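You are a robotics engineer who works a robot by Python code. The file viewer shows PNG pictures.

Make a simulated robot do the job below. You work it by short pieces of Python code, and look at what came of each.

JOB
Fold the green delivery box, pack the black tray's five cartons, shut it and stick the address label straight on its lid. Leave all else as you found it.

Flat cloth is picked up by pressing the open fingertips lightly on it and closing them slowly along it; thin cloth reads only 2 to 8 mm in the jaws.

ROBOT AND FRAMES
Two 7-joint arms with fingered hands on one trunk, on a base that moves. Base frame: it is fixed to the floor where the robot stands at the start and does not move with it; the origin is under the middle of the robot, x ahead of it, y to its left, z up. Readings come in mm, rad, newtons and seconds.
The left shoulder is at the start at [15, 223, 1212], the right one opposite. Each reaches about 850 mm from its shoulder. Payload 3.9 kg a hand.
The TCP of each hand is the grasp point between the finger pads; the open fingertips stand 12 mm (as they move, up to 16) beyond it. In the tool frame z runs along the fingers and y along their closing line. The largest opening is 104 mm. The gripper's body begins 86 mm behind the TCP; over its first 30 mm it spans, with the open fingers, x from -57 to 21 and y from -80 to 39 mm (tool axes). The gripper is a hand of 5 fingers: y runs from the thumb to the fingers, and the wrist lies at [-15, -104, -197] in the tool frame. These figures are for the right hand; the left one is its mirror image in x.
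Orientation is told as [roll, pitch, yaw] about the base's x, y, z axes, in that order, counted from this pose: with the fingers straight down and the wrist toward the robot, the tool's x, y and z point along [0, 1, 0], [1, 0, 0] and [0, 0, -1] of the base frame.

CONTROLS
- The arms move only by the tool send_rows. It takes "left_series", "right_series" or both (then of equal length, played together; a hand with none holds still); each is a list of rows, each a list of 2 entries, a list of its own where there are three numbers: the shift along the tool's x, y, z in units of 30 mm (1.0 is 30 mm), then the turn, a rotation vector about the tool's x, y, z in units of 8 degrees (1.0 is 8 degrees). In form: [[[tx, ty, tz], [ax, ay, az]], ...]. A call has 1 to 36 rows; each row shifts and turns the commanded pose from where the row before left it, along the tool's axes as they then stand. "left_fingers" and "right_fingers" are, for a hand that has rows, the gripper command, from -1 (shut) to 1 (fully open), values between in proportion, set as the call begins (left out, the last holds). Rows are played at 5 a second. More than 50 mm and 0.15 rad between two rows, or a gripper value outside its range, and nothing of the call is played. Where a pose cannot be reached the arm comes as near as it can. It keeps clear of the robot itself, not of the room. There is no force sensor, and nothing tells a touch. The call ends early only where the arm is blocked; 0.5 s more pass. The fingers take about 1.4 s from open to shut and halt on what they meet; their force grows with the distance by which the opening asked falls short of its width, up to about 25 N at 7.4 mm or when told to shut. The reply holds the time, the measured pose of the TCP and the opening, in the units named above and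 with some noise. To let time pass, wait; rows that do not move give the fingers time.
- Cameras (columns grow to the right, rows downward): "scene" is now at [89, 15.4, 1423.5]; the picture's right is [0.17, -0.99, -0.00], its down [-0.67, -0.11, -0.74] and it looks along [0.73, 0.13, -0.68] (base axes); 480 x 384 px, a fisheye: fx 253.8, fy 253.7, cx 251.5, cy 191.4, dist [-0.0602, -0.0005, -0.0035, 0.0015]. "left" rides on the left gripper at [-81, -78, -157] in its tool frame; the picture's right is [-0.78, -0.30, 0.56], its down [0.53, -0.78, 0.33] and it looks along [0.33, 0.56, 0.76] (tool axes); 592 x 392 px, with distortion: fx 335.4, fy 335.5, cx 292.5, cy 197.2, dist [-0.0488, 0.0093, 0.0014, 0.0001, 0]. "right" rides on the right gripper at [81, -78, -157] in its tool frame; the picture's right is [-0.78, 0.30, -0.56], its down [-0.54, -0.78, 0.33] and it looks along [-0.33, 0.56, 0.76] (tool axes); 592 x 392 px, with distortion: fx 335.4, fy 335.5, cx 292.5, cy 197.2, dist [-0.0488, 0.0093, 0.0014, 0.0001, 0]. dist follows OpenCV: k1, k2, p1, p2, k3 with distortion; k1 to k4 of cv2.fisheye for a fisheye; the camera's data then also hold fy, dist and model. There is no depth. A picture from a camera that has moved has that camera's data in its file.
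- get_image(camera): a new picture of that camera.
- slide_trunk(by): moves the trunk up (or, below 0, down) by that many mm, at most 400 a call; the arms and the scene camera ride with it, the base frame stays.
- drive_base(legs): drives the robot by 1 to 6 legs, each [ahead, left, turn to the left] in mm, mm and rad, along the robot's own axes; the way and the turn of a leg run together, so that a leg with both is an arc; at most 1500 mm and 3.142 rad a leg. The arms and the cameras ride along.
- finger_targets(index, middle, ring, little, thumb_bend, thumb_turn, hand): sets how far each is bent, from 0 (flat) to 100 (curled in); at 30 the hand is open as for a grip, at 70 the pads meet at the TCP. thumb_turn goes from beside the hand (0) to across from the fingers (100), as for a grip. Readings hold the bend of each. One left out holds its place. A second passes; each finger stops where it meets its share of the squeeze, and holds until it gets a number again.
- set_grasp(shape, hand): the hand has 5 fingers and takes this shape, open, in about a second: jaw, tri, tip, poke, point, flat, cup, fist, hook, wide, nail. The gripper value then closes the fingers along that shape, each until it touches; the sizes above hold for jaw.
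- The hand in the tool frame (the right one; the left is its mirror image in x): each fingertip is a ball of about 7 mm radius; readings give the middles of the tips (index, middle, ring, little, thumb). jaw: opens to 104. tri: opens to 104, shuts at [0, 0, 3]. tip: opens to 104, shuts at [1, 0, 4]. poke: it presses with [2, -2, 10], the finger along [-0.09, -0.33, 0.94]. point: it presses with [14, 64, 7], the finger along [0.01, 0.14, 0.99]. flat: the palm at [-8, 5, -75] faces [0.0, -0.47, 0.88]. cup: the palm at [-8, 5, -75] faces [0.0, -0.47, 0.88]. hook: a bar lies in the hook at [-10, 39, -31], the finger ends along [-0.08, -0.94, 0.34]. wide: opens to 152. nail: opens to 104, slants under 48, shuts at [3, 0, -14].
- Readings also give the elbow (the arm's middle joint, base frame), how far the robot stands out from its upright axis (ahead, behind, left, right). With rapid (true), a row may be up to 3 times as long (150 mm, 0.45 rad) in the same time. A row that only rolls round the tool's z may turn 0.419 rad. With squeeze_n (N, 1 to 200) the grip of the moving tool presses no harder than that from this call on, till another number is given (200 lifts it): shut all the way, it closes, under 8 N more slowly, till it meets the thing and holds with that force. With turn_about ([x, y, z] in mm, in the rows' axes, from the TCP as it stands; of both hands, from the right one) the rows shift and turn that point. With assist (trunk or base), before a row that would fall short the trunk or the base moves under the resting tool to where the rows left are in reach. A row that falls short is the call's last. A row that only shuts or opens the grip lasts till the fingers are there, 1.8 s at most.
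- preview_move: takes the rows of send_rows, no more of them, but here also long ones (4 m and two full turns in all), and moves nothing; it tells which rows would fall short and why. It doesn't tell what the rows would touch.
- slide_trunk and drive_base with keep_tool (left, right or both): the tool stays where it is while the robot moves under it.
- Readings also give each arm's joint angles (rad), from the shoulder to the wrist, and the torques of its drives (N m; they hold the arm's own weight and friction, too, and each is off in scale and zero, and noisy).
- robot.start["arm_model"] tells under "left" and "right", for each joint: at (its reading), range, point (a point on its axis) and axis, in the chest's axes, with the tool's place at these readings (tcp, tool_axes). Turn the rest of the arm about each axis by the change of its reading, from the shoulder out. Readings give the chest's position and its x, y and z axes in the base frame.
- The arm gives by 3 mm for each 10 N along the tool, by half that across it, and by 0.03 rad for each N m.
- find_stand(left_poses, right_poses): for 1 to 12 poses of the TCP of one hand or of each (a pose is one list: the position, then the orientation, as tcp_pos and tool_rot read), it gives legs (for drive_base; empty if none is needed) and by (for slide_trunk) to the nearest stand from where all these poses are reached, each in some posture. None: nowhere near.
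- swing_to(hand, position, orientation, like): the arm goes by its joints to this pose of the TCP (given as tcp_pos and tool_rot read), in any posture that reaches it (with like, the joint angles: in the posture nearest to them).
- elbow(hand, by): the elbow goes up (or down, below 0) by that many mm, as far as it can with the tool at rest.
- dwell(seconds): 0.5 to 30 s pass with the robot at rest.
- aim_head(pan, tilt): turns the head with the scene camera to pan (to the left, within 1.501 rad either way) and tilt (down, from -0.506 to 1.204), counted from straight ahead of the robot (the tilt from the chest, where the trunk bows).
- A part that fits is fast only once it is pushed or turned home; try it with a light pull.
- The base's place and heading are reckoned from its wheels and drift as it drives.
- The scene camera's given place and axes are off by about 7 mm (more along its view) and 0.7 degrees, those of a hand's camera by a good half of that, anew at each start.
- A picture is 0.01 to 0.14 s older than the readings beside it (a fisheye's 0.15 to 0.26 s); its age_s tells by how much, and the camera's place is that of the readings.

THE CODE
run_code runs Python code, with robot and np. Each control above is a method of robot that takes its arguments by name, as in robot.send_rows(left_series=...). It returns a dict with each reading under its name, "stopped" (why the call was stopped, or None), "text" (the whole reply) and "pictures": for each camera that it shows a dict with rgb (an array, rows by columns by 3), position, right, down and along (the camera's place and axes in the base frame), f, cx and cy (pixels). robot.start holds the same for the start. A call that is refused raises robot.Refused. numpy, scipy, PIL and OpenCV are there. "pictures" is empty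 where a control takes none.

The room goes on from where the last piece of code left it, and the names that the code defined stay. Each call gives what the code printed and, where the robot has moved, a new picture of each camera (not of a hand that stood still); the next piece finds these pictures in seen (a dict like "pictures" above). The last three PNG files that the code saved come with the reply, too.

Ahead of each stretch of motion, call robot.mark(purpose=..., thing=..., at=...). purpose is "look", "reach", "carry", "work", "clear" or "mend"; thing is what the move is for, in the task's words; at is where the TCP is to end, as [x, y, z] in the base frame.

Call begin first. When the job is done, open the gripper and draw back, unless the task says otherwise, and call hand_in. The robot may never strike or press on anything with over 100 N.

Request:
begin()

```text
The code runs in /workdir/runs/start0.
time: 0.0
left_tcp_pos: [518.7, 198.5, 1019.1]
left_tool_rot: [-0.001, 0.002, 0.001]
left_width: 103.5
left_shape: jaw
left_bend: [30.0, 30.0, 30.0, 30.0, 30.0, 97.0]
left_fingertips: [[-5.1, 57.8, 3.3], [10.5, 58.1, 4.7], [28.3, 59.9, -0.3], [43.3, 57.5, -19.1], [0.1, -58.2, 1.8]]
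left_joint angles: [1.059, 0.728, -0.848, 1.901, 0.768, -1.6, 0.843]
left_joint torques: [15.19, 4.25, 6.01, 1.27, -0.58, 0.47, 0.03]
left_elbow: [241.5, 427.3, 1094.0]
right_tcp_pos: [433.1, -169.0, 991.2]
right_tool_rot: [0.001, 0.001, -0.001]
right_width: 103.3
right_shape: jaw
right_bend: [30.0, 30.0, 30.0, 30.0, 30.0, 97.0]
right_fingertips: [[6.1, 58.2, 2.7], [-11.3, 59.1, 3.8], [-27.7, 59.3, 0.4], [-43.0, 57.2, -19.6], [-0.2, -58.1, 2.4]]
right_joint angles: [1.632, 0.908, -1.702, 2.222, 0.894, -1.344, 1.421]
right_joint torques: [17.37, -0.5, 8.81, 0.78, -0.94, 0.03, 0.01]
right_elbow: [231.5, -467.6, 1217.8]
trunk travel left (down, up): [-326.0, 65.0]
robot x, y, heading: [-2.3, -0.9, 0.001]
stands out: [596.0, 351.0, 508.0, 536.0]
chest position: [-23.9, -0.0, 1211.8]
chest axes: [[0.9998, 0.0, -0.0181], [0.0, 1.0, 0.0], [0.0181, 0.0, 0.9998]]
head pan, tilt: [0.173, 0.724]
at 0 s; pictures: scene, right, left
```

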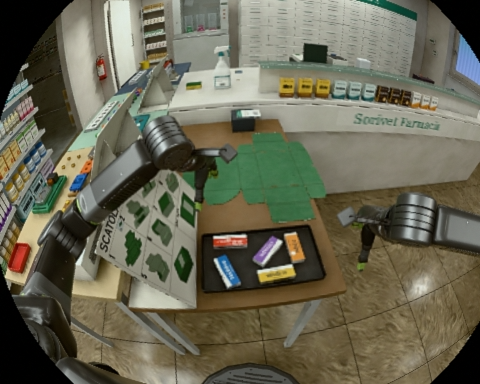

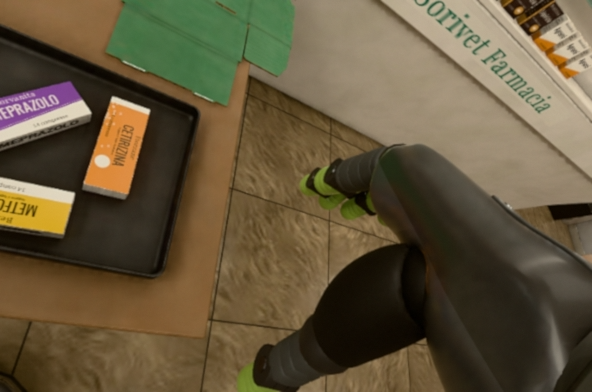

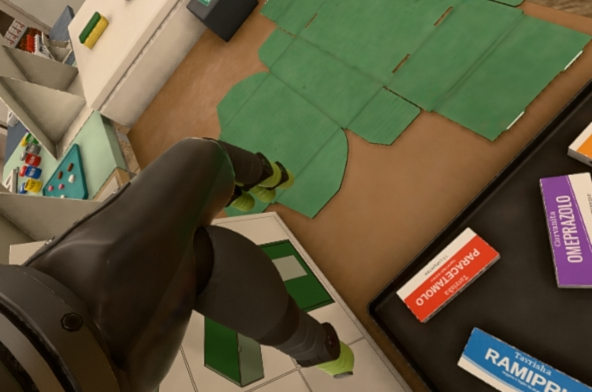

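```python
import cv2, os, json
from PIL import Image
print(robot.start.keys())
for k,v in robot.start.items():
    if k not in ('pictures','text'): print(k, v)
P=robot.start['pictures']
for c in P:
    print(c,{k:v for k,v in P[c].items() if k!='rgb'})
def save(rgb,name,s=3,crop=None):
    if crop: rgb=rgb[crop[1]:crop[3],crop[0]:crop[2]]
    im=cv2.resize(np.ascontiguousarray(rgb),None,fx=s,fy=s,interpolation=cv2.INTER_CUBIC)
    Image.fromarray(im).save(name)
save(P['scene']['rgb'],'a.png',5,(80,90,360,330))
save(P['left']['rgb'],'b.png',2.5)
save(P['right']['rgb'],'c.png',2.5)
```

```text
dict_keys(['stopped', 'text', 'time', 'left_tcp_pos', 'left_tool_rot', 'left_width', 'left_shape', 'left_bend', 'left_fingertips', 'left_joint angles', 'left_joint torques', 'left_elbow', 'right_tcp_pos', 'right_tool_rot', 'right_width', 'right_shape', 'right_bend', 'right_fingertips', 'right_joint angles', 'right_joint torques', 'right_elbow', 'trunk travel left (down, up)', 'robot x, y, heading', 'stands out', 'chest position', 'chest axes', 'head pan, tilt', 'pictures', 'arm_model'])
stopped None
time 0.0
left_tcp_pos [518.7, 198.5, 1019.1]
left_tool_rot [-0.001, 0.002, 0.001]
left_width 103.5
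left_shape jaw
left_bend [30.0, 30.0, 30.0, 30.0, 30.0, 97.0]
left_fingertips [[-5.1, 57.8, 3.3], [10.5, 58.1, 4.7], [28.3, 59.9, -0.3], [43.3, 57.5, -19.1], [0.1, -58.2, 1.8]]
left_joint angles [1.059, 0.728, -0.848, 1.901, 0.768, -1.6, 0.843]
left_joint torques [15.19, 4.25, 6.01, 1.27, -0.58, 0.47, 0.03]
left_elbow [241.5, 427.3, 1094.0]
right_tcp_pos [433.1, -169.0, 991.2]
right_tool_rot [0.001, 0.001, -0.001]
right_width 103.3
right_shape jaw
right_bend [30.0, 30.0, 30.0, 30.0, 30.0, 97.0]
right_fingertips [[6.1, 58.2, 2.7], [-11.3, 59.1, 3.8], [-27.7, 59.3, 0.4], [-43.0, 57.2, -19.6], [-0.2, -58.1, 2.4]]
right_joint angles [1.632, 0.908, -1.702, 2.222, 0.894, -1.344, 1.421]
right_joint torques [17.37, -0.5, 8.81, 0.78, -0.94, 0.03, 0.01]
right_elbow [231.5, -467.6, 1217.8]
trunk travel left (down, up) [-326.0, 65.0]
robot x, y, heading [-2.3, -0.9, 0.001]
stands out [596.0, 351.0, 508.0, 536.0]
chest position [-23.9, -0.0, 1211.8]
chest axes [[0.9998, 0.0, -0.0181], [0.0, 1.0, 0.0], [0.0181, 0.0, 0.9998]]
head pan, tilt [0.173, 0.724]
arm_model {'left': {'at': [1.05889, 0.7271, -0.84858, 1.90119, 0.76882, -1.60029, 0.8423], 'range': [[-1.15192, 2.96706], [-0.40143, 2.56563], [-2.56563, 2.56563], [0.03491, 2.51327], [-2.86234, 2.86234], [-2.00713, 2.00713], [-3.00197, 3.00197]], 'point': [[38.5, 153.6, 0.6], [38.5, 223.1, 0.6], [102.5, 288.4, -35.3], [267.1, 429.6, -112.4], [333.3, 366.4, -75.2], [437.3, 213.0, 13.9], [471.2, 213.0, -29.4]], 'axis': [[0.0, -1.0, 0.0], [0.4888, 0.0, 0.8724], [-0.6518, -0.6647, 0.3652], [0.0166, -0.4939, -0.8694], [-0.5058, 0.7459, -0.4334], [-0.5877, -0.6657, -0.4598], [-0.6163, 0.0001, 0.7876]], 'slides': [False, False, False, False, False, False, False], 'tcp': [545.4, 198.0, -181.4], 'tool_axes': [[0.0, 1.0, -0.0001], [0.9998, 0.0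, 0.0182], [0.0182, -0.0001, -0.9998]]}, 'right': {'at': [1.63206, 0.90827, -1.70117, 2.2225, 0.89413, -1.3439, 1.42105], 'range': [[-1.15192, 2.96706], [-0.40143, 2.56563], [-2.56563, 2.56563], [0.03491, 2.51327], [-2.86234, 2.86234], [-2.00713, 2.00713], [-3.00197, 3.00197]], 'point': [[38.5, -153.5, 0.6], [38.5, -223.0, 0.6], [98.8, -300.5, 4.4], [255.3, -469.1, 11.6], [299.3, -381.1, 2.7], [351.6, -183.0, -15.3], [385.5, -183.1, -58.6]], 'axis': [[0.0, -1.0, 0.0], [0.0624, 0.0, -0.998], [0.6138, -0.7885, 0.0384], [0.0404, 0.08, 0.996], [0.2544, 0.9631, -0.0876], [0.7786, -0.1502, 0.6093], [0.6162, -0.0008, -0.7876]], 'slides': [False, False, False, False, False, False, False], 'tcp': [459.6, -168.2, -210.6], 'tool_axes': [[0.0013, 1.0, 0.0], [0.9998, -0.0013, 0.0181], [0.0181, 0.0, -0.9998]]}}
scene {'position': array([  89. ,   15.4, 1423.5]), 'right': array([ 0.1721, -0.9851, -0.0032]), 'down': array([-0.6664, -0.1141, -0.7368]), 'along': array([ 0.7254,  0.1289, -0.6761]), 'f': 253.8, 'cx': 251.5, 'cy': 191.4, 'fy': 253.7, 'dist': array([-0.0602, -0.0005, -0.0035,  0.0015]), 'model': 'fisheye', 'age_s': 0.243}
right {'position': array([ 354.6,  -87.4, 1149.5]), 'right': array([ 0.2951, -0.7773,  0.5556]), 'down': array([-0.7781, -0.533 , -0.3325]), 'along': array([ 0.5546, -0.3341, -0.7622]), 'f': 335.4, 'cx': 292.5, 'cy': 197.2, 'fy': 335.5, 'dist': array([-0.0488,  0.0093,  0.0014,  0.0001,  0.    ]), 'model': 'radial', 'age_s': 0.02}
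left {'position': array([ 442.4,  117.8, 1177.1]), 'right': array([-0.2969, -0.7758, -0.5568]), 'down': array([-0.7771,  0.5351, -0.3311]), 'along': array([ 0.5549,  0.3344, -0.7618]), 'f': 335.4, 'cx': 292.5, 'cy': 197.2, 'fy': 335.5, 'dist': array([-0.0488,  0.0093,  0.0014,  0.0001,  0.    ]), 'model': 'radial', 'age_s': 0.04}
at 0 s; pictures: a.png, b.png, c.png
```

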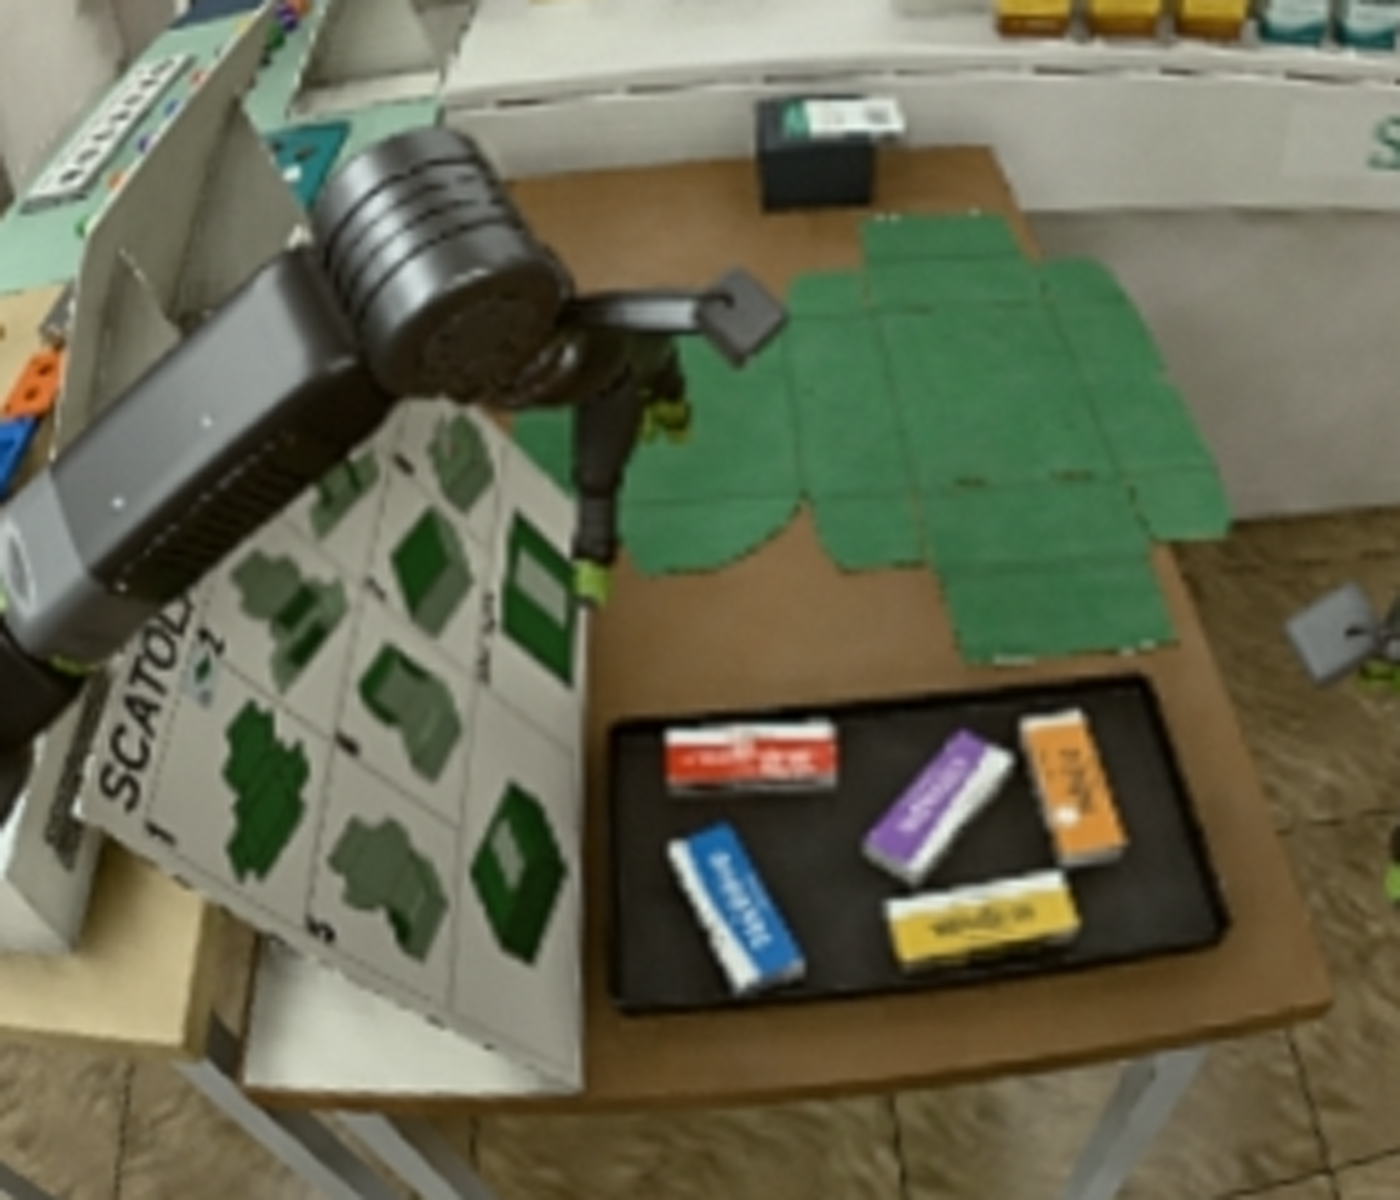

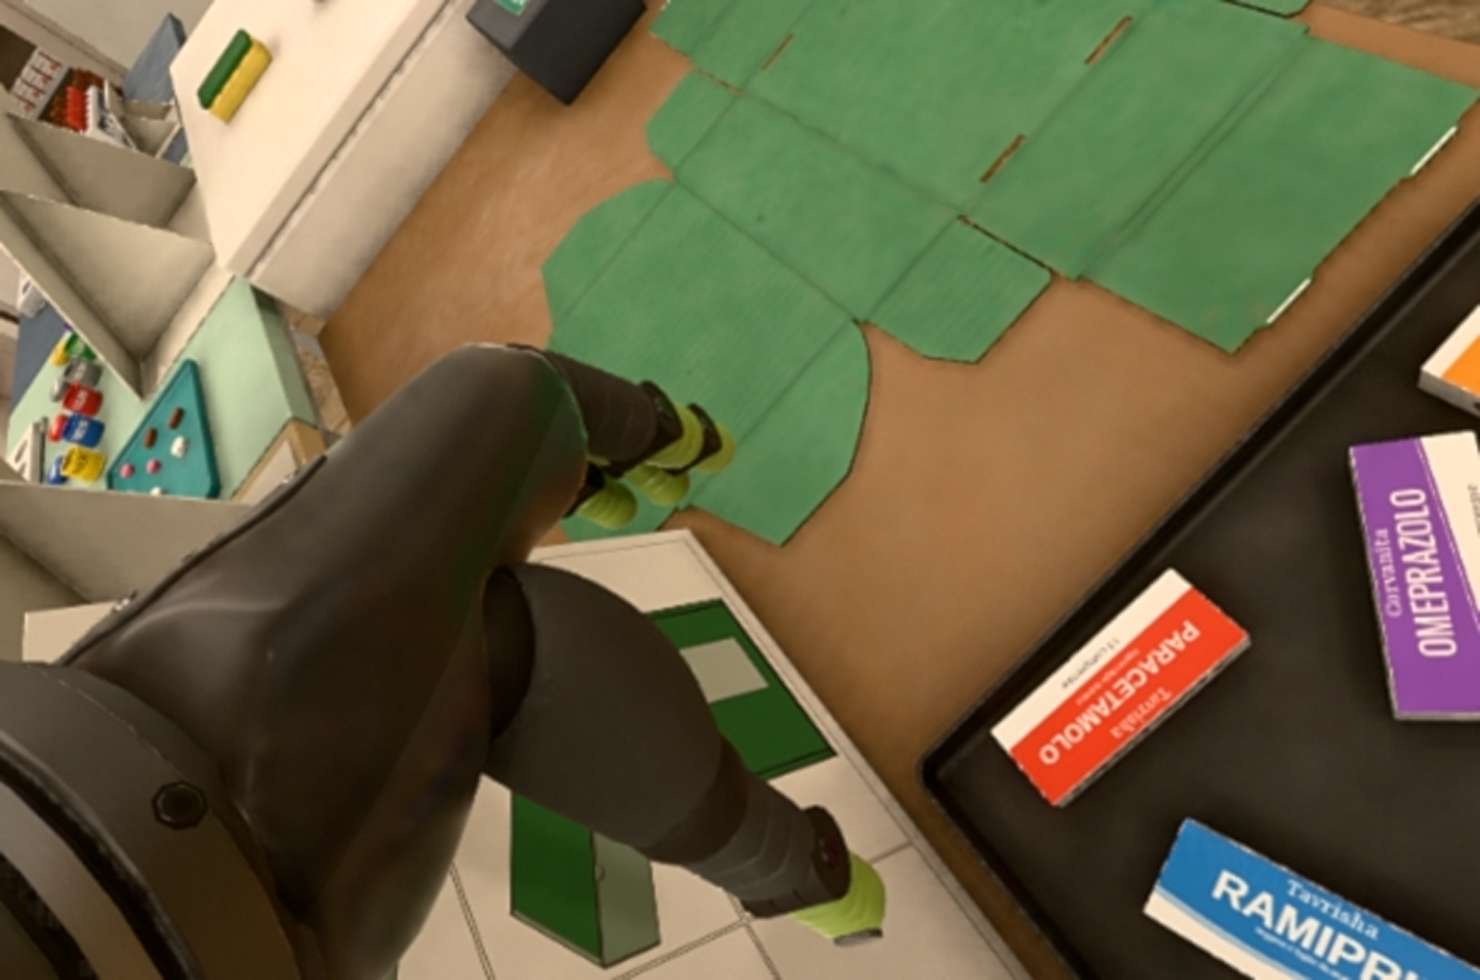

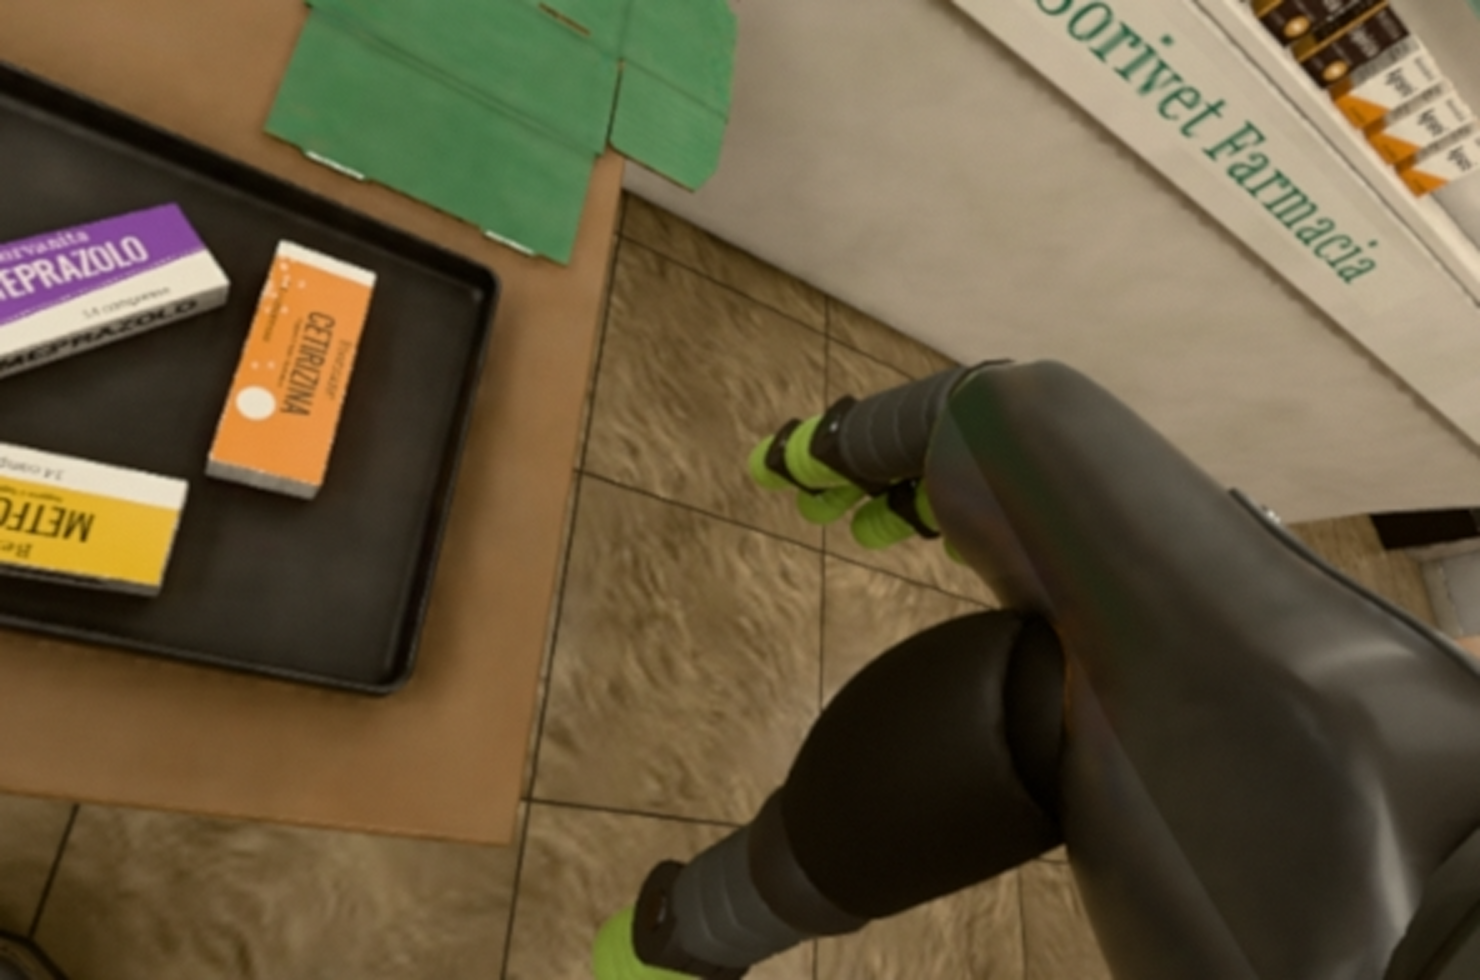

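```python
from scipy.spatial.transform import Rotation as Rot
from scipy.optimize import least_squares
np.set_printoptions(precision=1,suppress=True,linewidth=160)
def Kof(c): return np.array([[c['f'],0,c['cx']],[0,c.get('fy',c['f']),c['cy']],[0,0,1.]])
def Rc(c): return np.array([c['right'],c['down'],c['along']],float)
def ray(c,uv):
    uv=np.array(uv,float).reshape(-1,1,2)
    if c['model']=='fisheye': n=cv2.fisheye.undistortPoints(uv,Kof(c),np.array(c['dist'],float))
    else: n=cv2.undistortPointsIter(uv,Kof(c),np.array(c['dist'],float),None,None,(3,50,1e-9))
    n=n.reshape(-1,2); d=np.c_[n,np.ones(len(n))]@Rc(c)
    return d/np.linalg.norm(d,axis=1)[:,None]
def proj(c,X):
    X=np.array(X,float).reshape(-1,3); q=(X-c['position'])@Rc(c).T
    if c['model']=='fisheye':
        r=np.hypot(q[:,0],q[:,1])+1e-9; th=np.arctan2(r,q[:,2]); k=c['dist']
        td=th*(1+k[0]*th**2+k[1]*th**4+k[2]*th**6+k[3]*th**8)
        x=q[:,0]/r*td; y=q[:,1]/r*td
    else:
        z=np.maximum(q[:,2],1e-3); a=q[:,0]/z; b=q[:,1]/z; r2=a*a+b*b; k=c['dist']
        s=1+k[0]*r2+k[1]*r2*r2
        x=a*s+2*k[2]*a*b+k[3]*(r2+2*a*a); y=b*s+k[2]*(r2+2*b*b)+2*k[3]*a*b
    return np.c_[c['f']*x+c['cx'],c.get('fy',c['f'])*y+c['cy']]
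def onz(c,uv,z):
    d=ray(c,uv); t=(z-c['position'][2])/d[:,2]
    return c['position']+d*t[:,None]
def tri(obs):
    A=np.zeros((3,3));b=np.zeros(3)
    for c,uv in obs:
        d=ray(c,uv)[0]; M=np.eye(3)-np.outer(d,d); A+=M; b+=M@c['position']
    X=np.linalg.solve(A,b)
    return X,[np.round(proj(c,X)[0]-np.array(uv),1) for c,uv in obs]
def avg(cam,n=6):
    ims=[]
    for i in range(n):
        p=robot.get_image(camera=cam)['pictures'][cam]; ims.append(p['rgb'].astype(float))
    p=dict(p); p['rgb']=np.mean(ims,0).round().astype(np.uint8); return p
def ortho(c,z,x0,x1,y0,y1,s=2.,grid=50):
    xs=np.arange(x1,x0,-1/s); ys=np.arange(y1,y0,-1/s)
    Xg,Yg=np.meshgrid(xs,ys,indexing='ij')
    uv=proj(c,np.c_[Xg.ravel(),Yg.ravel(),np.full(Xg.size,z)]).reshape(len(xs),len(ys),2).astype(np.float32)
    im=cv2.remap(c['rgb'],uv[...,0],uv[...,1],cv2.INTER_CUBIC)
    if grid:
        for x in range(int(np.ceil(x0/grid)*grid),int(x1),grid):
            r=int((x1-x)*s); cv2.line(im,(0,r),(12,r),(255,255,0),1); cv2.putText(im,str(x),(14,r+4),0,0.45,(255,255,0),1)
            for y in range(int(np.ceil(y0/grid)*grid),int(y1),grid):
                cv2.drawMarker(im,(int((y1-y)*s),r),(255,255,0),cv2.MARKER_CROSS,5,1)
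        for y in range(int(np.ceil(y0/grid)*grid),int(y1),grid):
            q=int((y1-y)*s); cv2.line(im,(q,0),(q,12),(255,255,0),1); cv2.putText(im,str(y),(q-12,26),0,0.45,(255,255,0),1)
    return im
S0=avg('scene'); L0=avg('left',3); R0=avg('right',3)
sc=lambda x,y:((x+.5)/5-.5+80,(y+.5)/5-.5+90)
h=lambda x,y:((x+.5)/2.5-.5,(y+.5)/2.5-.5)
print(tri([(S0,sc(962,662)),(L0,h(1233,352)),(R0,h(265,131))]))
print(tri([(S0,sc(1177,648)),(L0,h(1485,90)),(R0,h(568,264))]))
print(tri([(L0,h(1233,352)),(R0,h(265,131))]))
print(tri([(L0,h(1290,301)),(R0,h(334,165))]))
print(tri([(L0,h(1434,152)),(R0,h(508,242))]))
print(tri([(L0,h(1109,40)),(R0,h(565,19))]))
print('table corner',tri([(S0,sc(1332,1003)),(R0,h(512,843))]))
print('purple',tri([(S0,sc(963,730)),(L0,h(1349,447)),(R0,h(177,205))]))
save(S0['rgb'],'a.png',8,(85,150,215,320))
save(S0['rgb'],'b.png',10,(205,95,335,230))
```

```text
(array([620. ,  39.7, 809.6]), [array([ 1.2, -0.6]), array([-1.8,  2.5]), array([-1.4,  0.3])])
(array([ 662.2, -100.7,  805.7]), [array([ 1.2, -1.8]), array([-0.7,  2.8]), array([-2.9,  2. ])])
(array([619.5,  37.6, 812.8]), [array([0.1, 0.4]), array([ 0.4, -0.2])])
(array([625.7,   8.2, 813.1]), [array([0. , 0.2]), array([ 0.2, -0.1])])
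(array([651.5, -71.7, 809.7]), [array([-0.1, -0.8]), array([-0.5,  0.3])])
(array([814. , -22.5, 814.7]), [array([-0.2, -1.6]), array([-1.2,  0.8])])
table corner (array([ 404.6, -200.9,  796.3]), [array([ 1.7, -0.2]), array([-4.4, -1.8])])
purple (array([554.9,  34.2, 823.2]), [array([ 0.6, -0.8]), array([-1. ,  2.9]), array([0.3, 1. ])])
at 0 s; pictures: a.png, b.png
```

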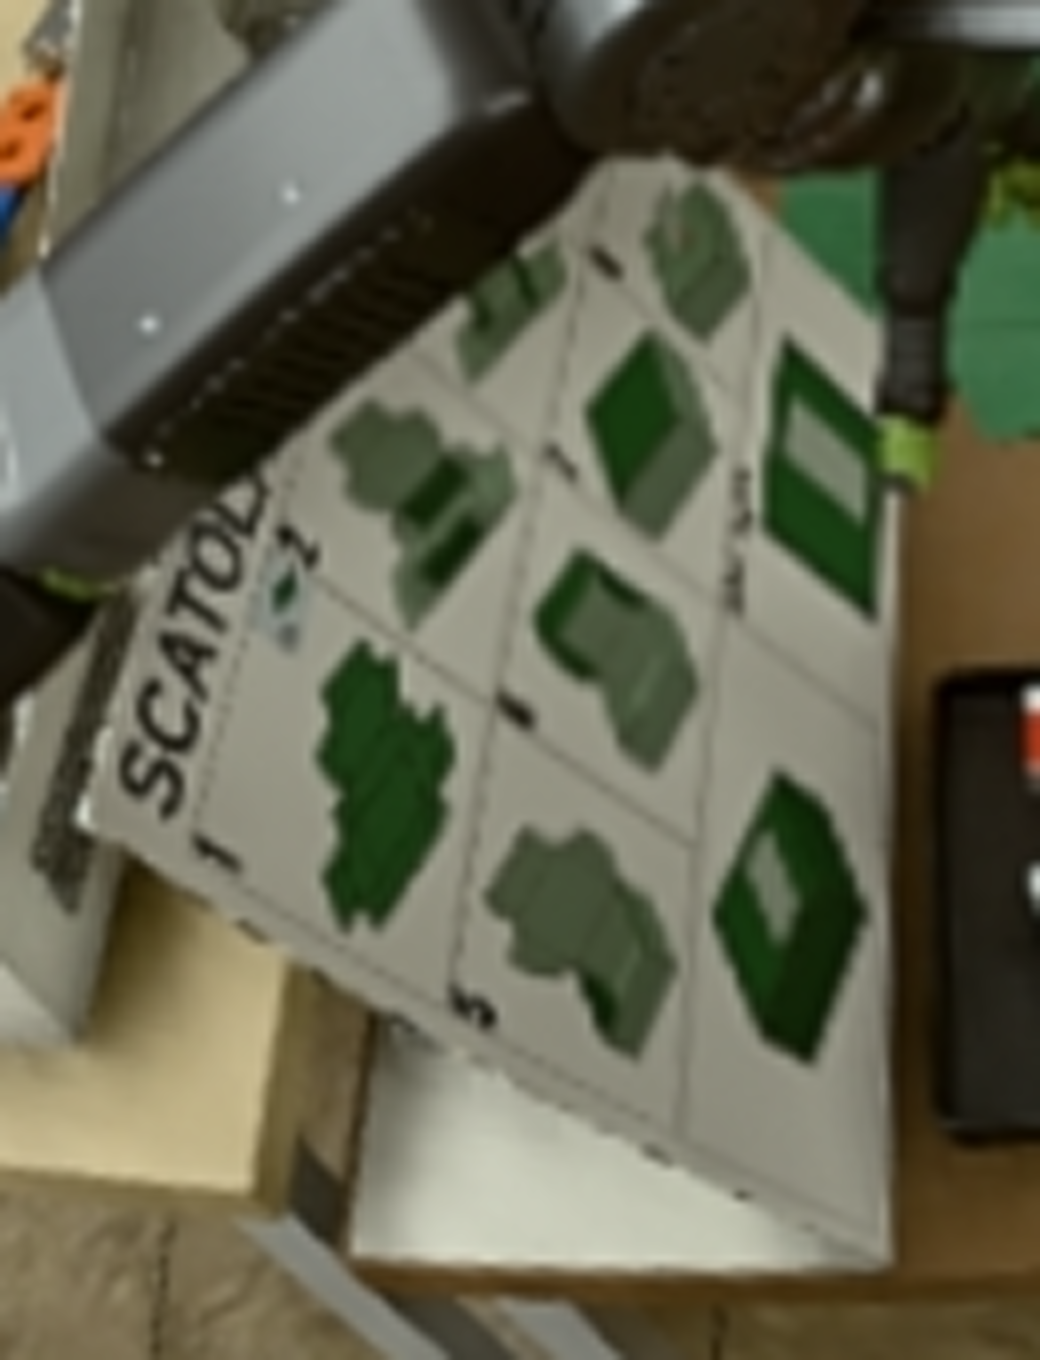

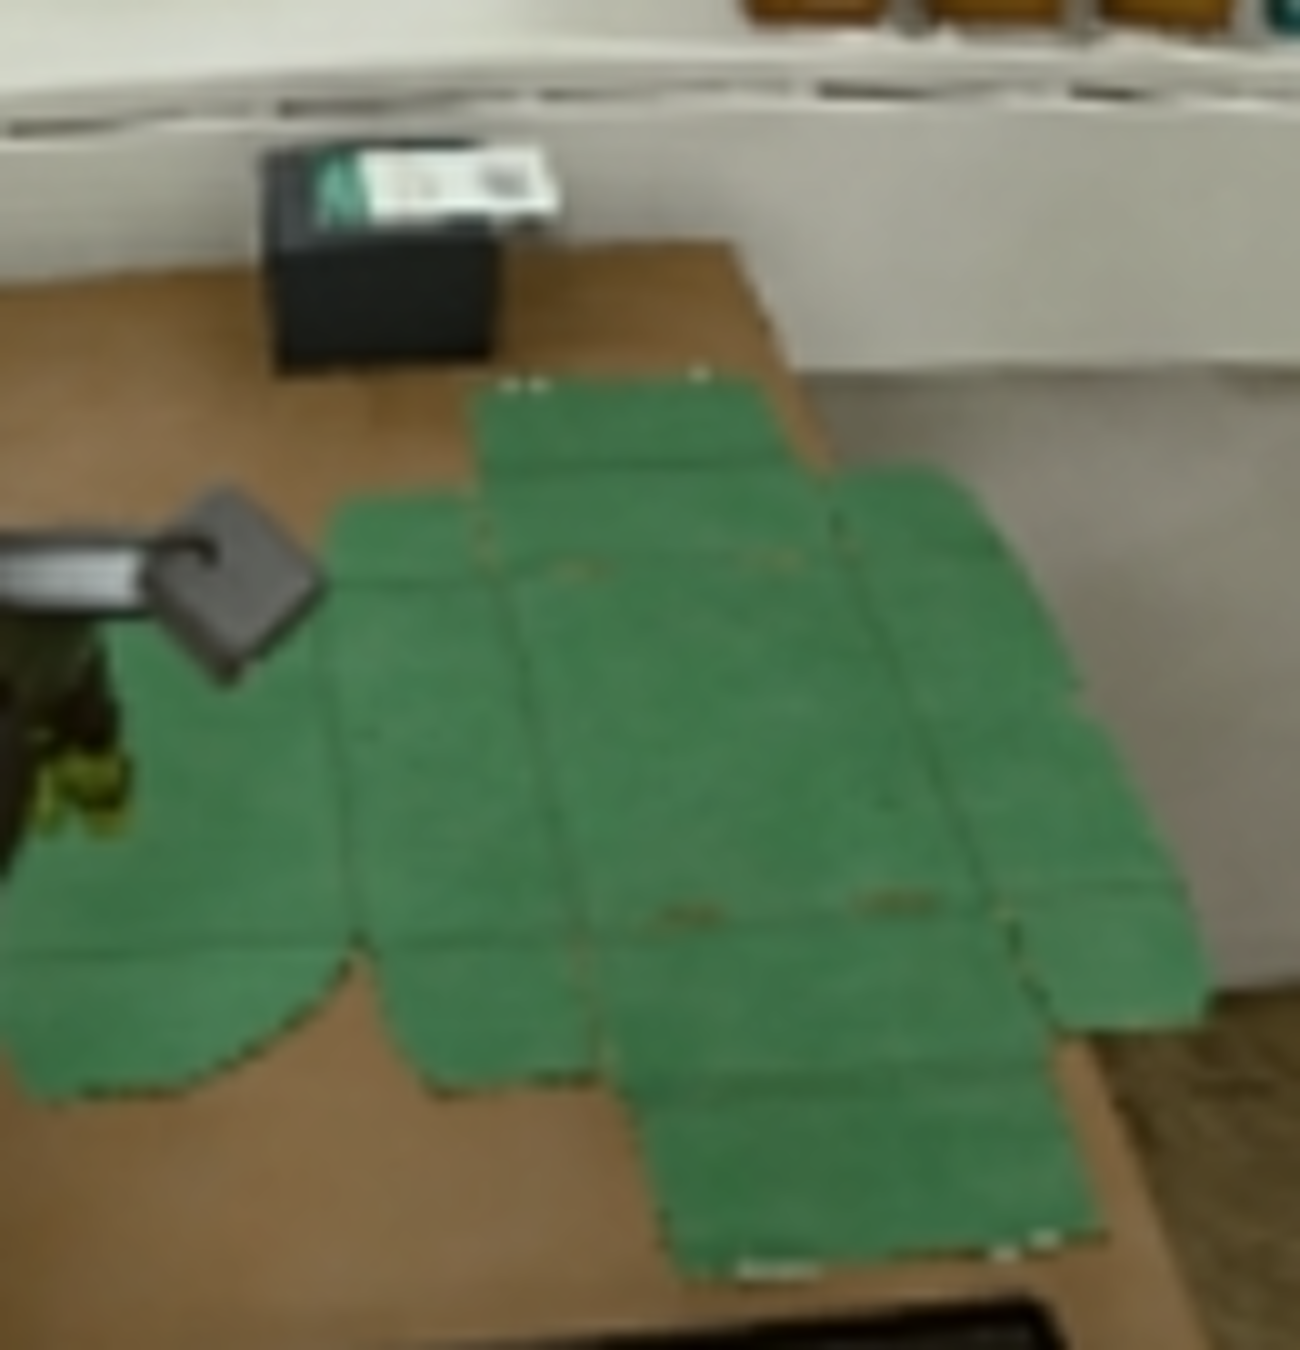

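```python
Image.fromarray(ortho(S0,811,280,1400,-300,600,1.2,100)).save('a.png')
Image.fromarray(ortho(L0,811,550,1300,-200,500,2,50)).save('b.png')
```

```text
at 0 s; pictures: a.png, b.png
```

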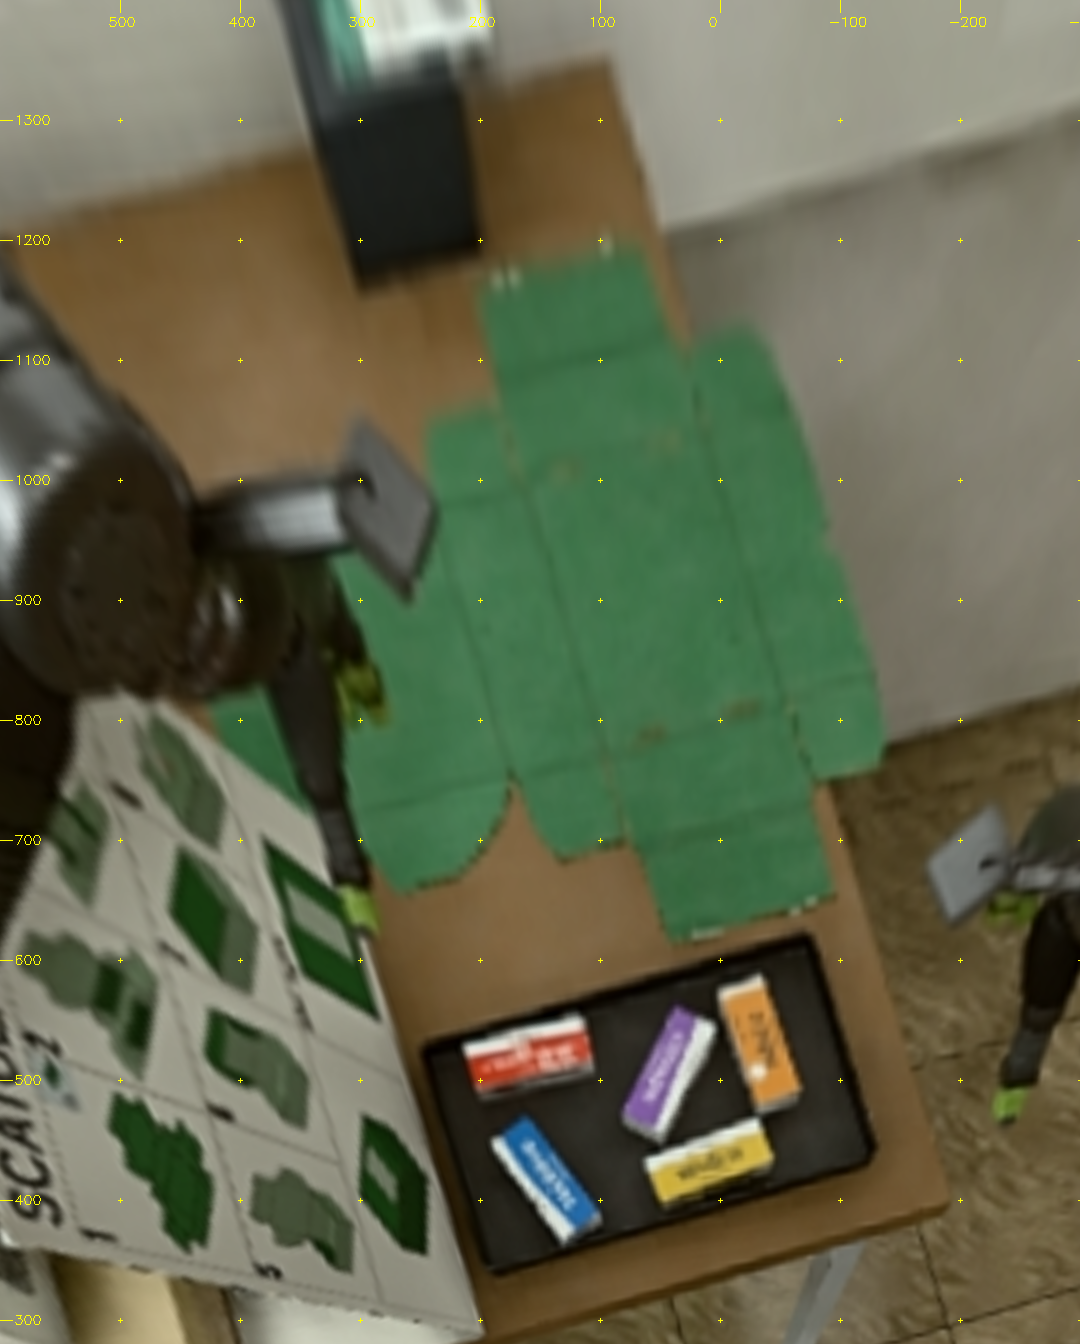

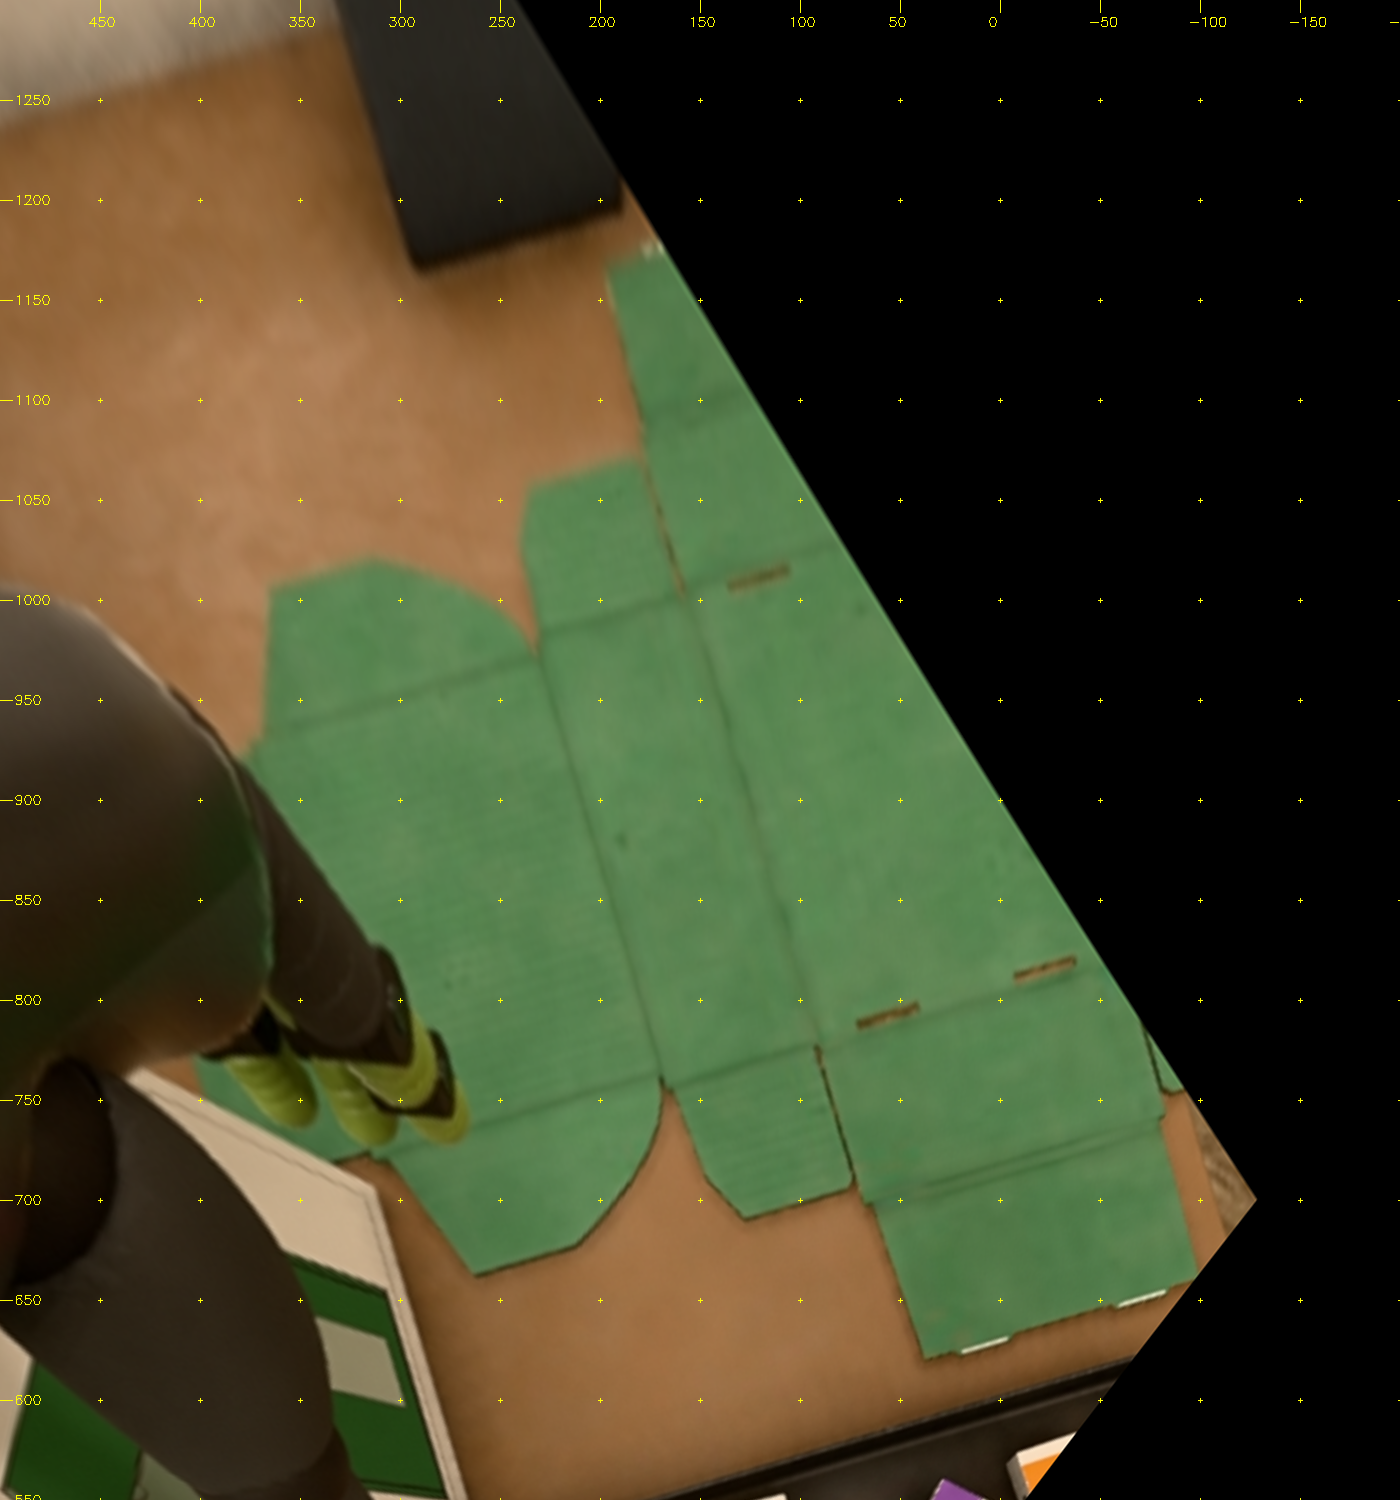

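```python
Image.fromarray(ortho(S0,0,-300,2600,-2200,1200,0.4,200)).save('a.png')
save(S0['rgb'],'b.png',3)
```

```text
at 0 s; pictures: a.png, b.png
```

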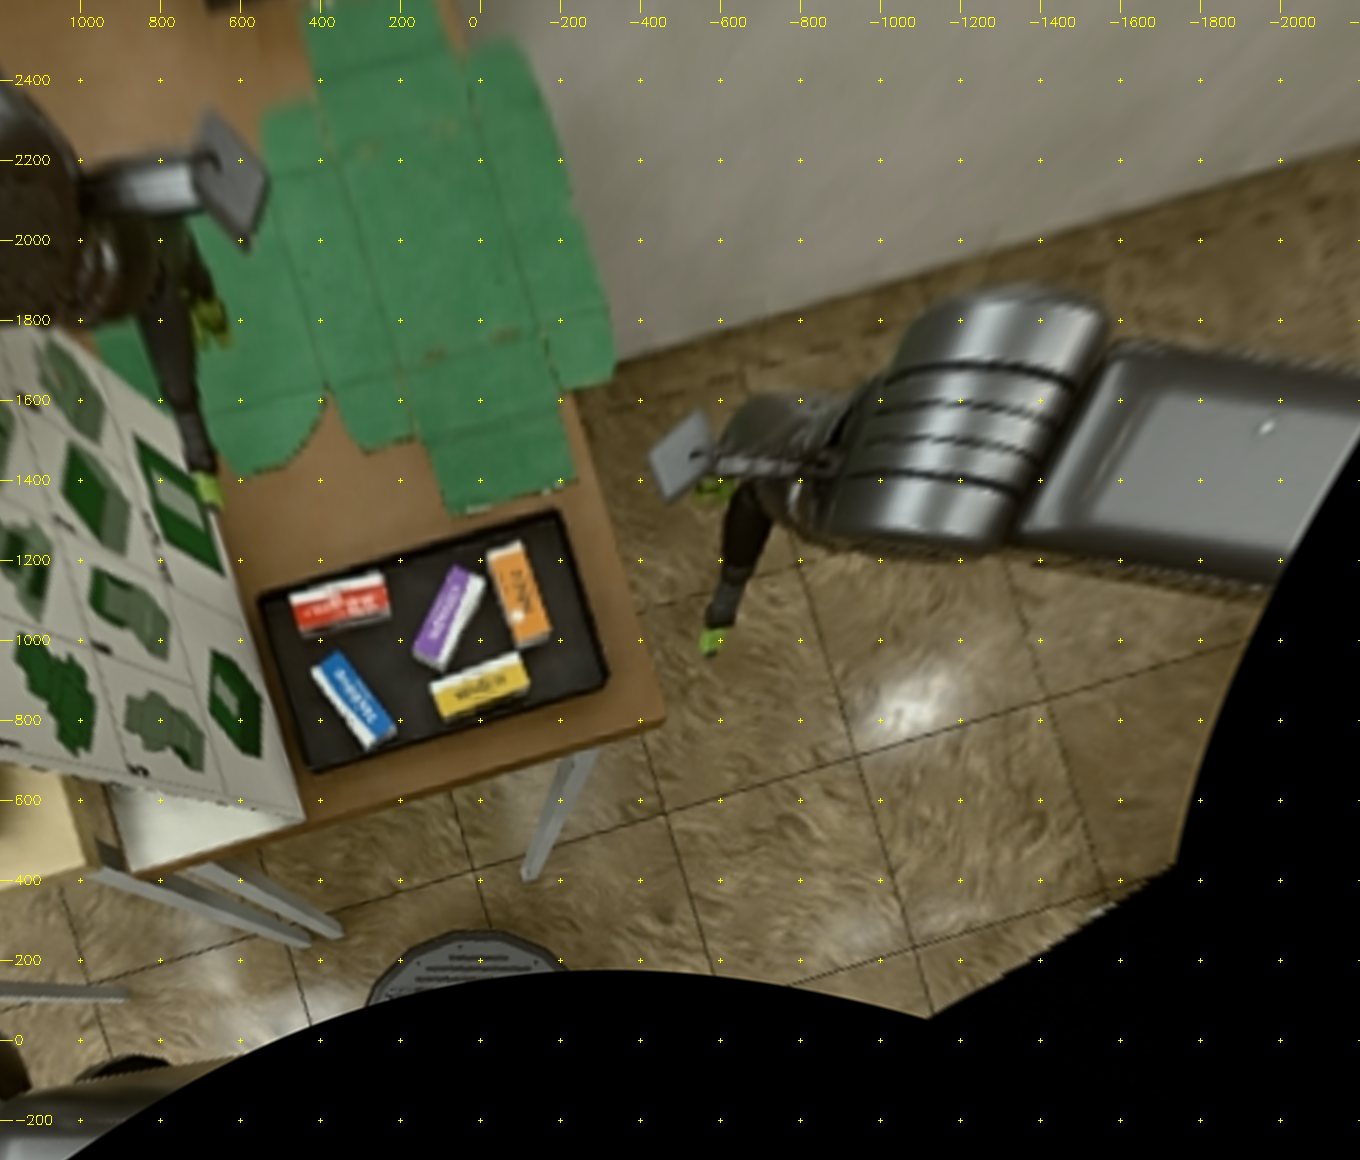

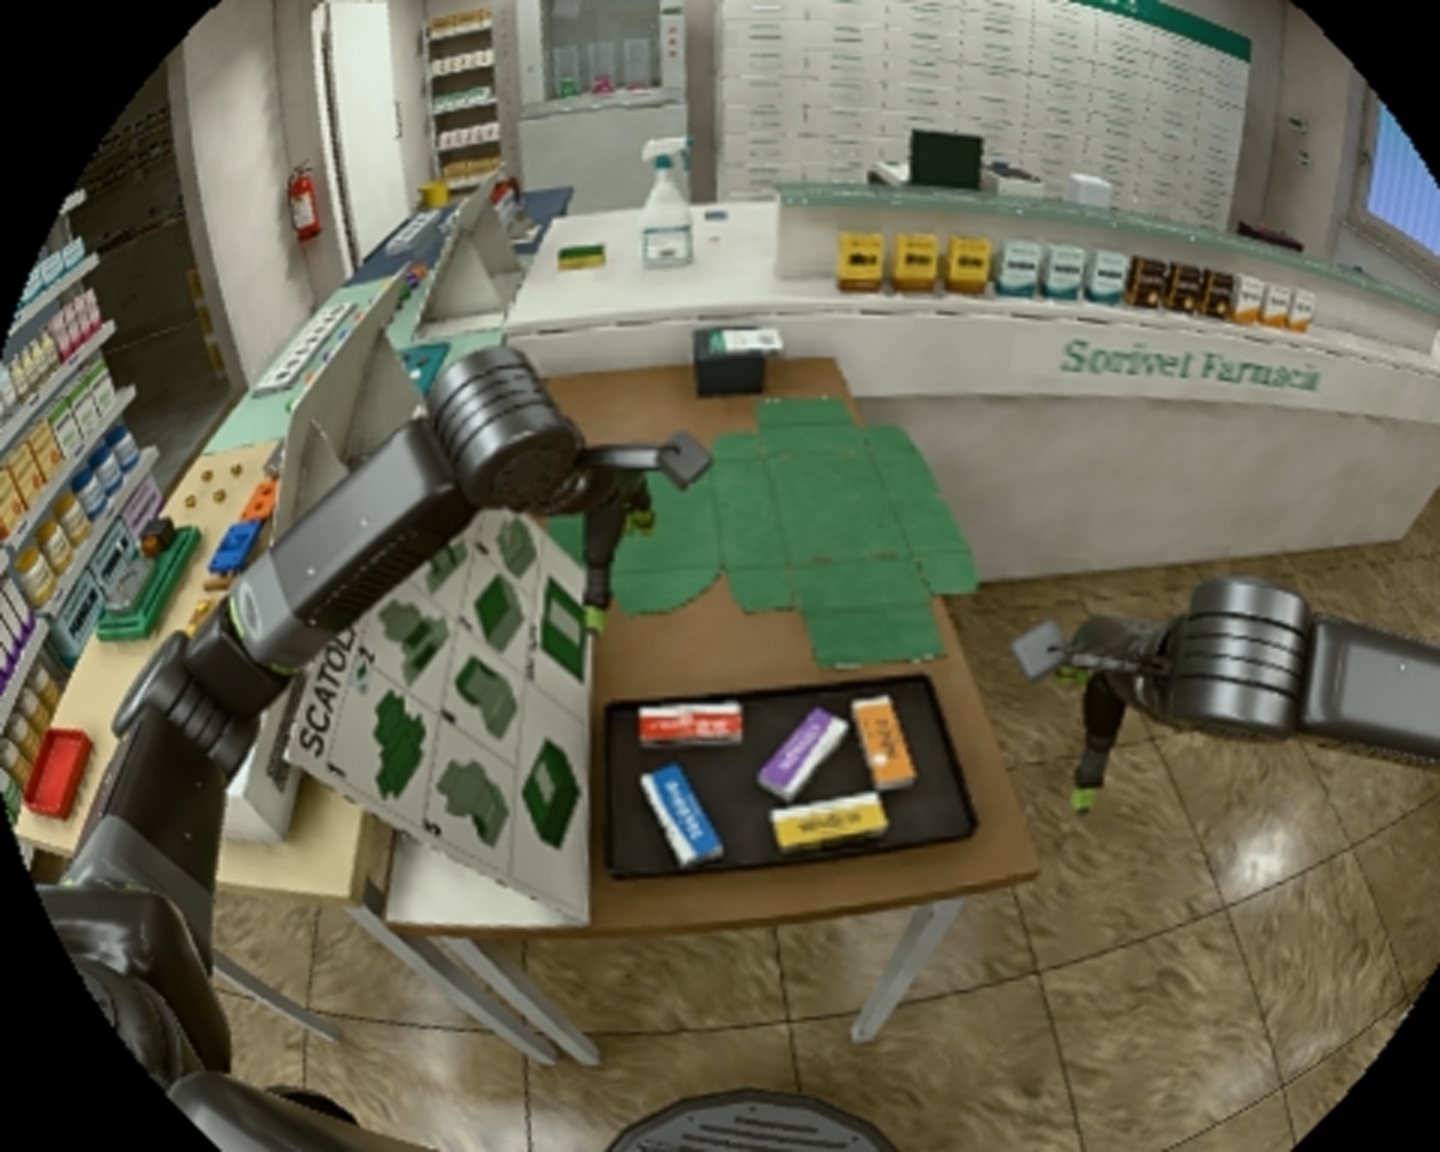

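```python
robot.mark(purpose='look',thing='way round the table to the green delivery box',at=[433,-169,991])
r=robot.aim_head(pan=-1.1,tilt=0.85)
S1=avg('scene',3)
save(S1['rgb'],'b.png',2.5)
Image.fromarray(ortho(S1,0,-1200,2000,-2200,600,0.35,200)).save('a.png')
```

```text
at 2 s; pictures: scene, b.png, a.png
```

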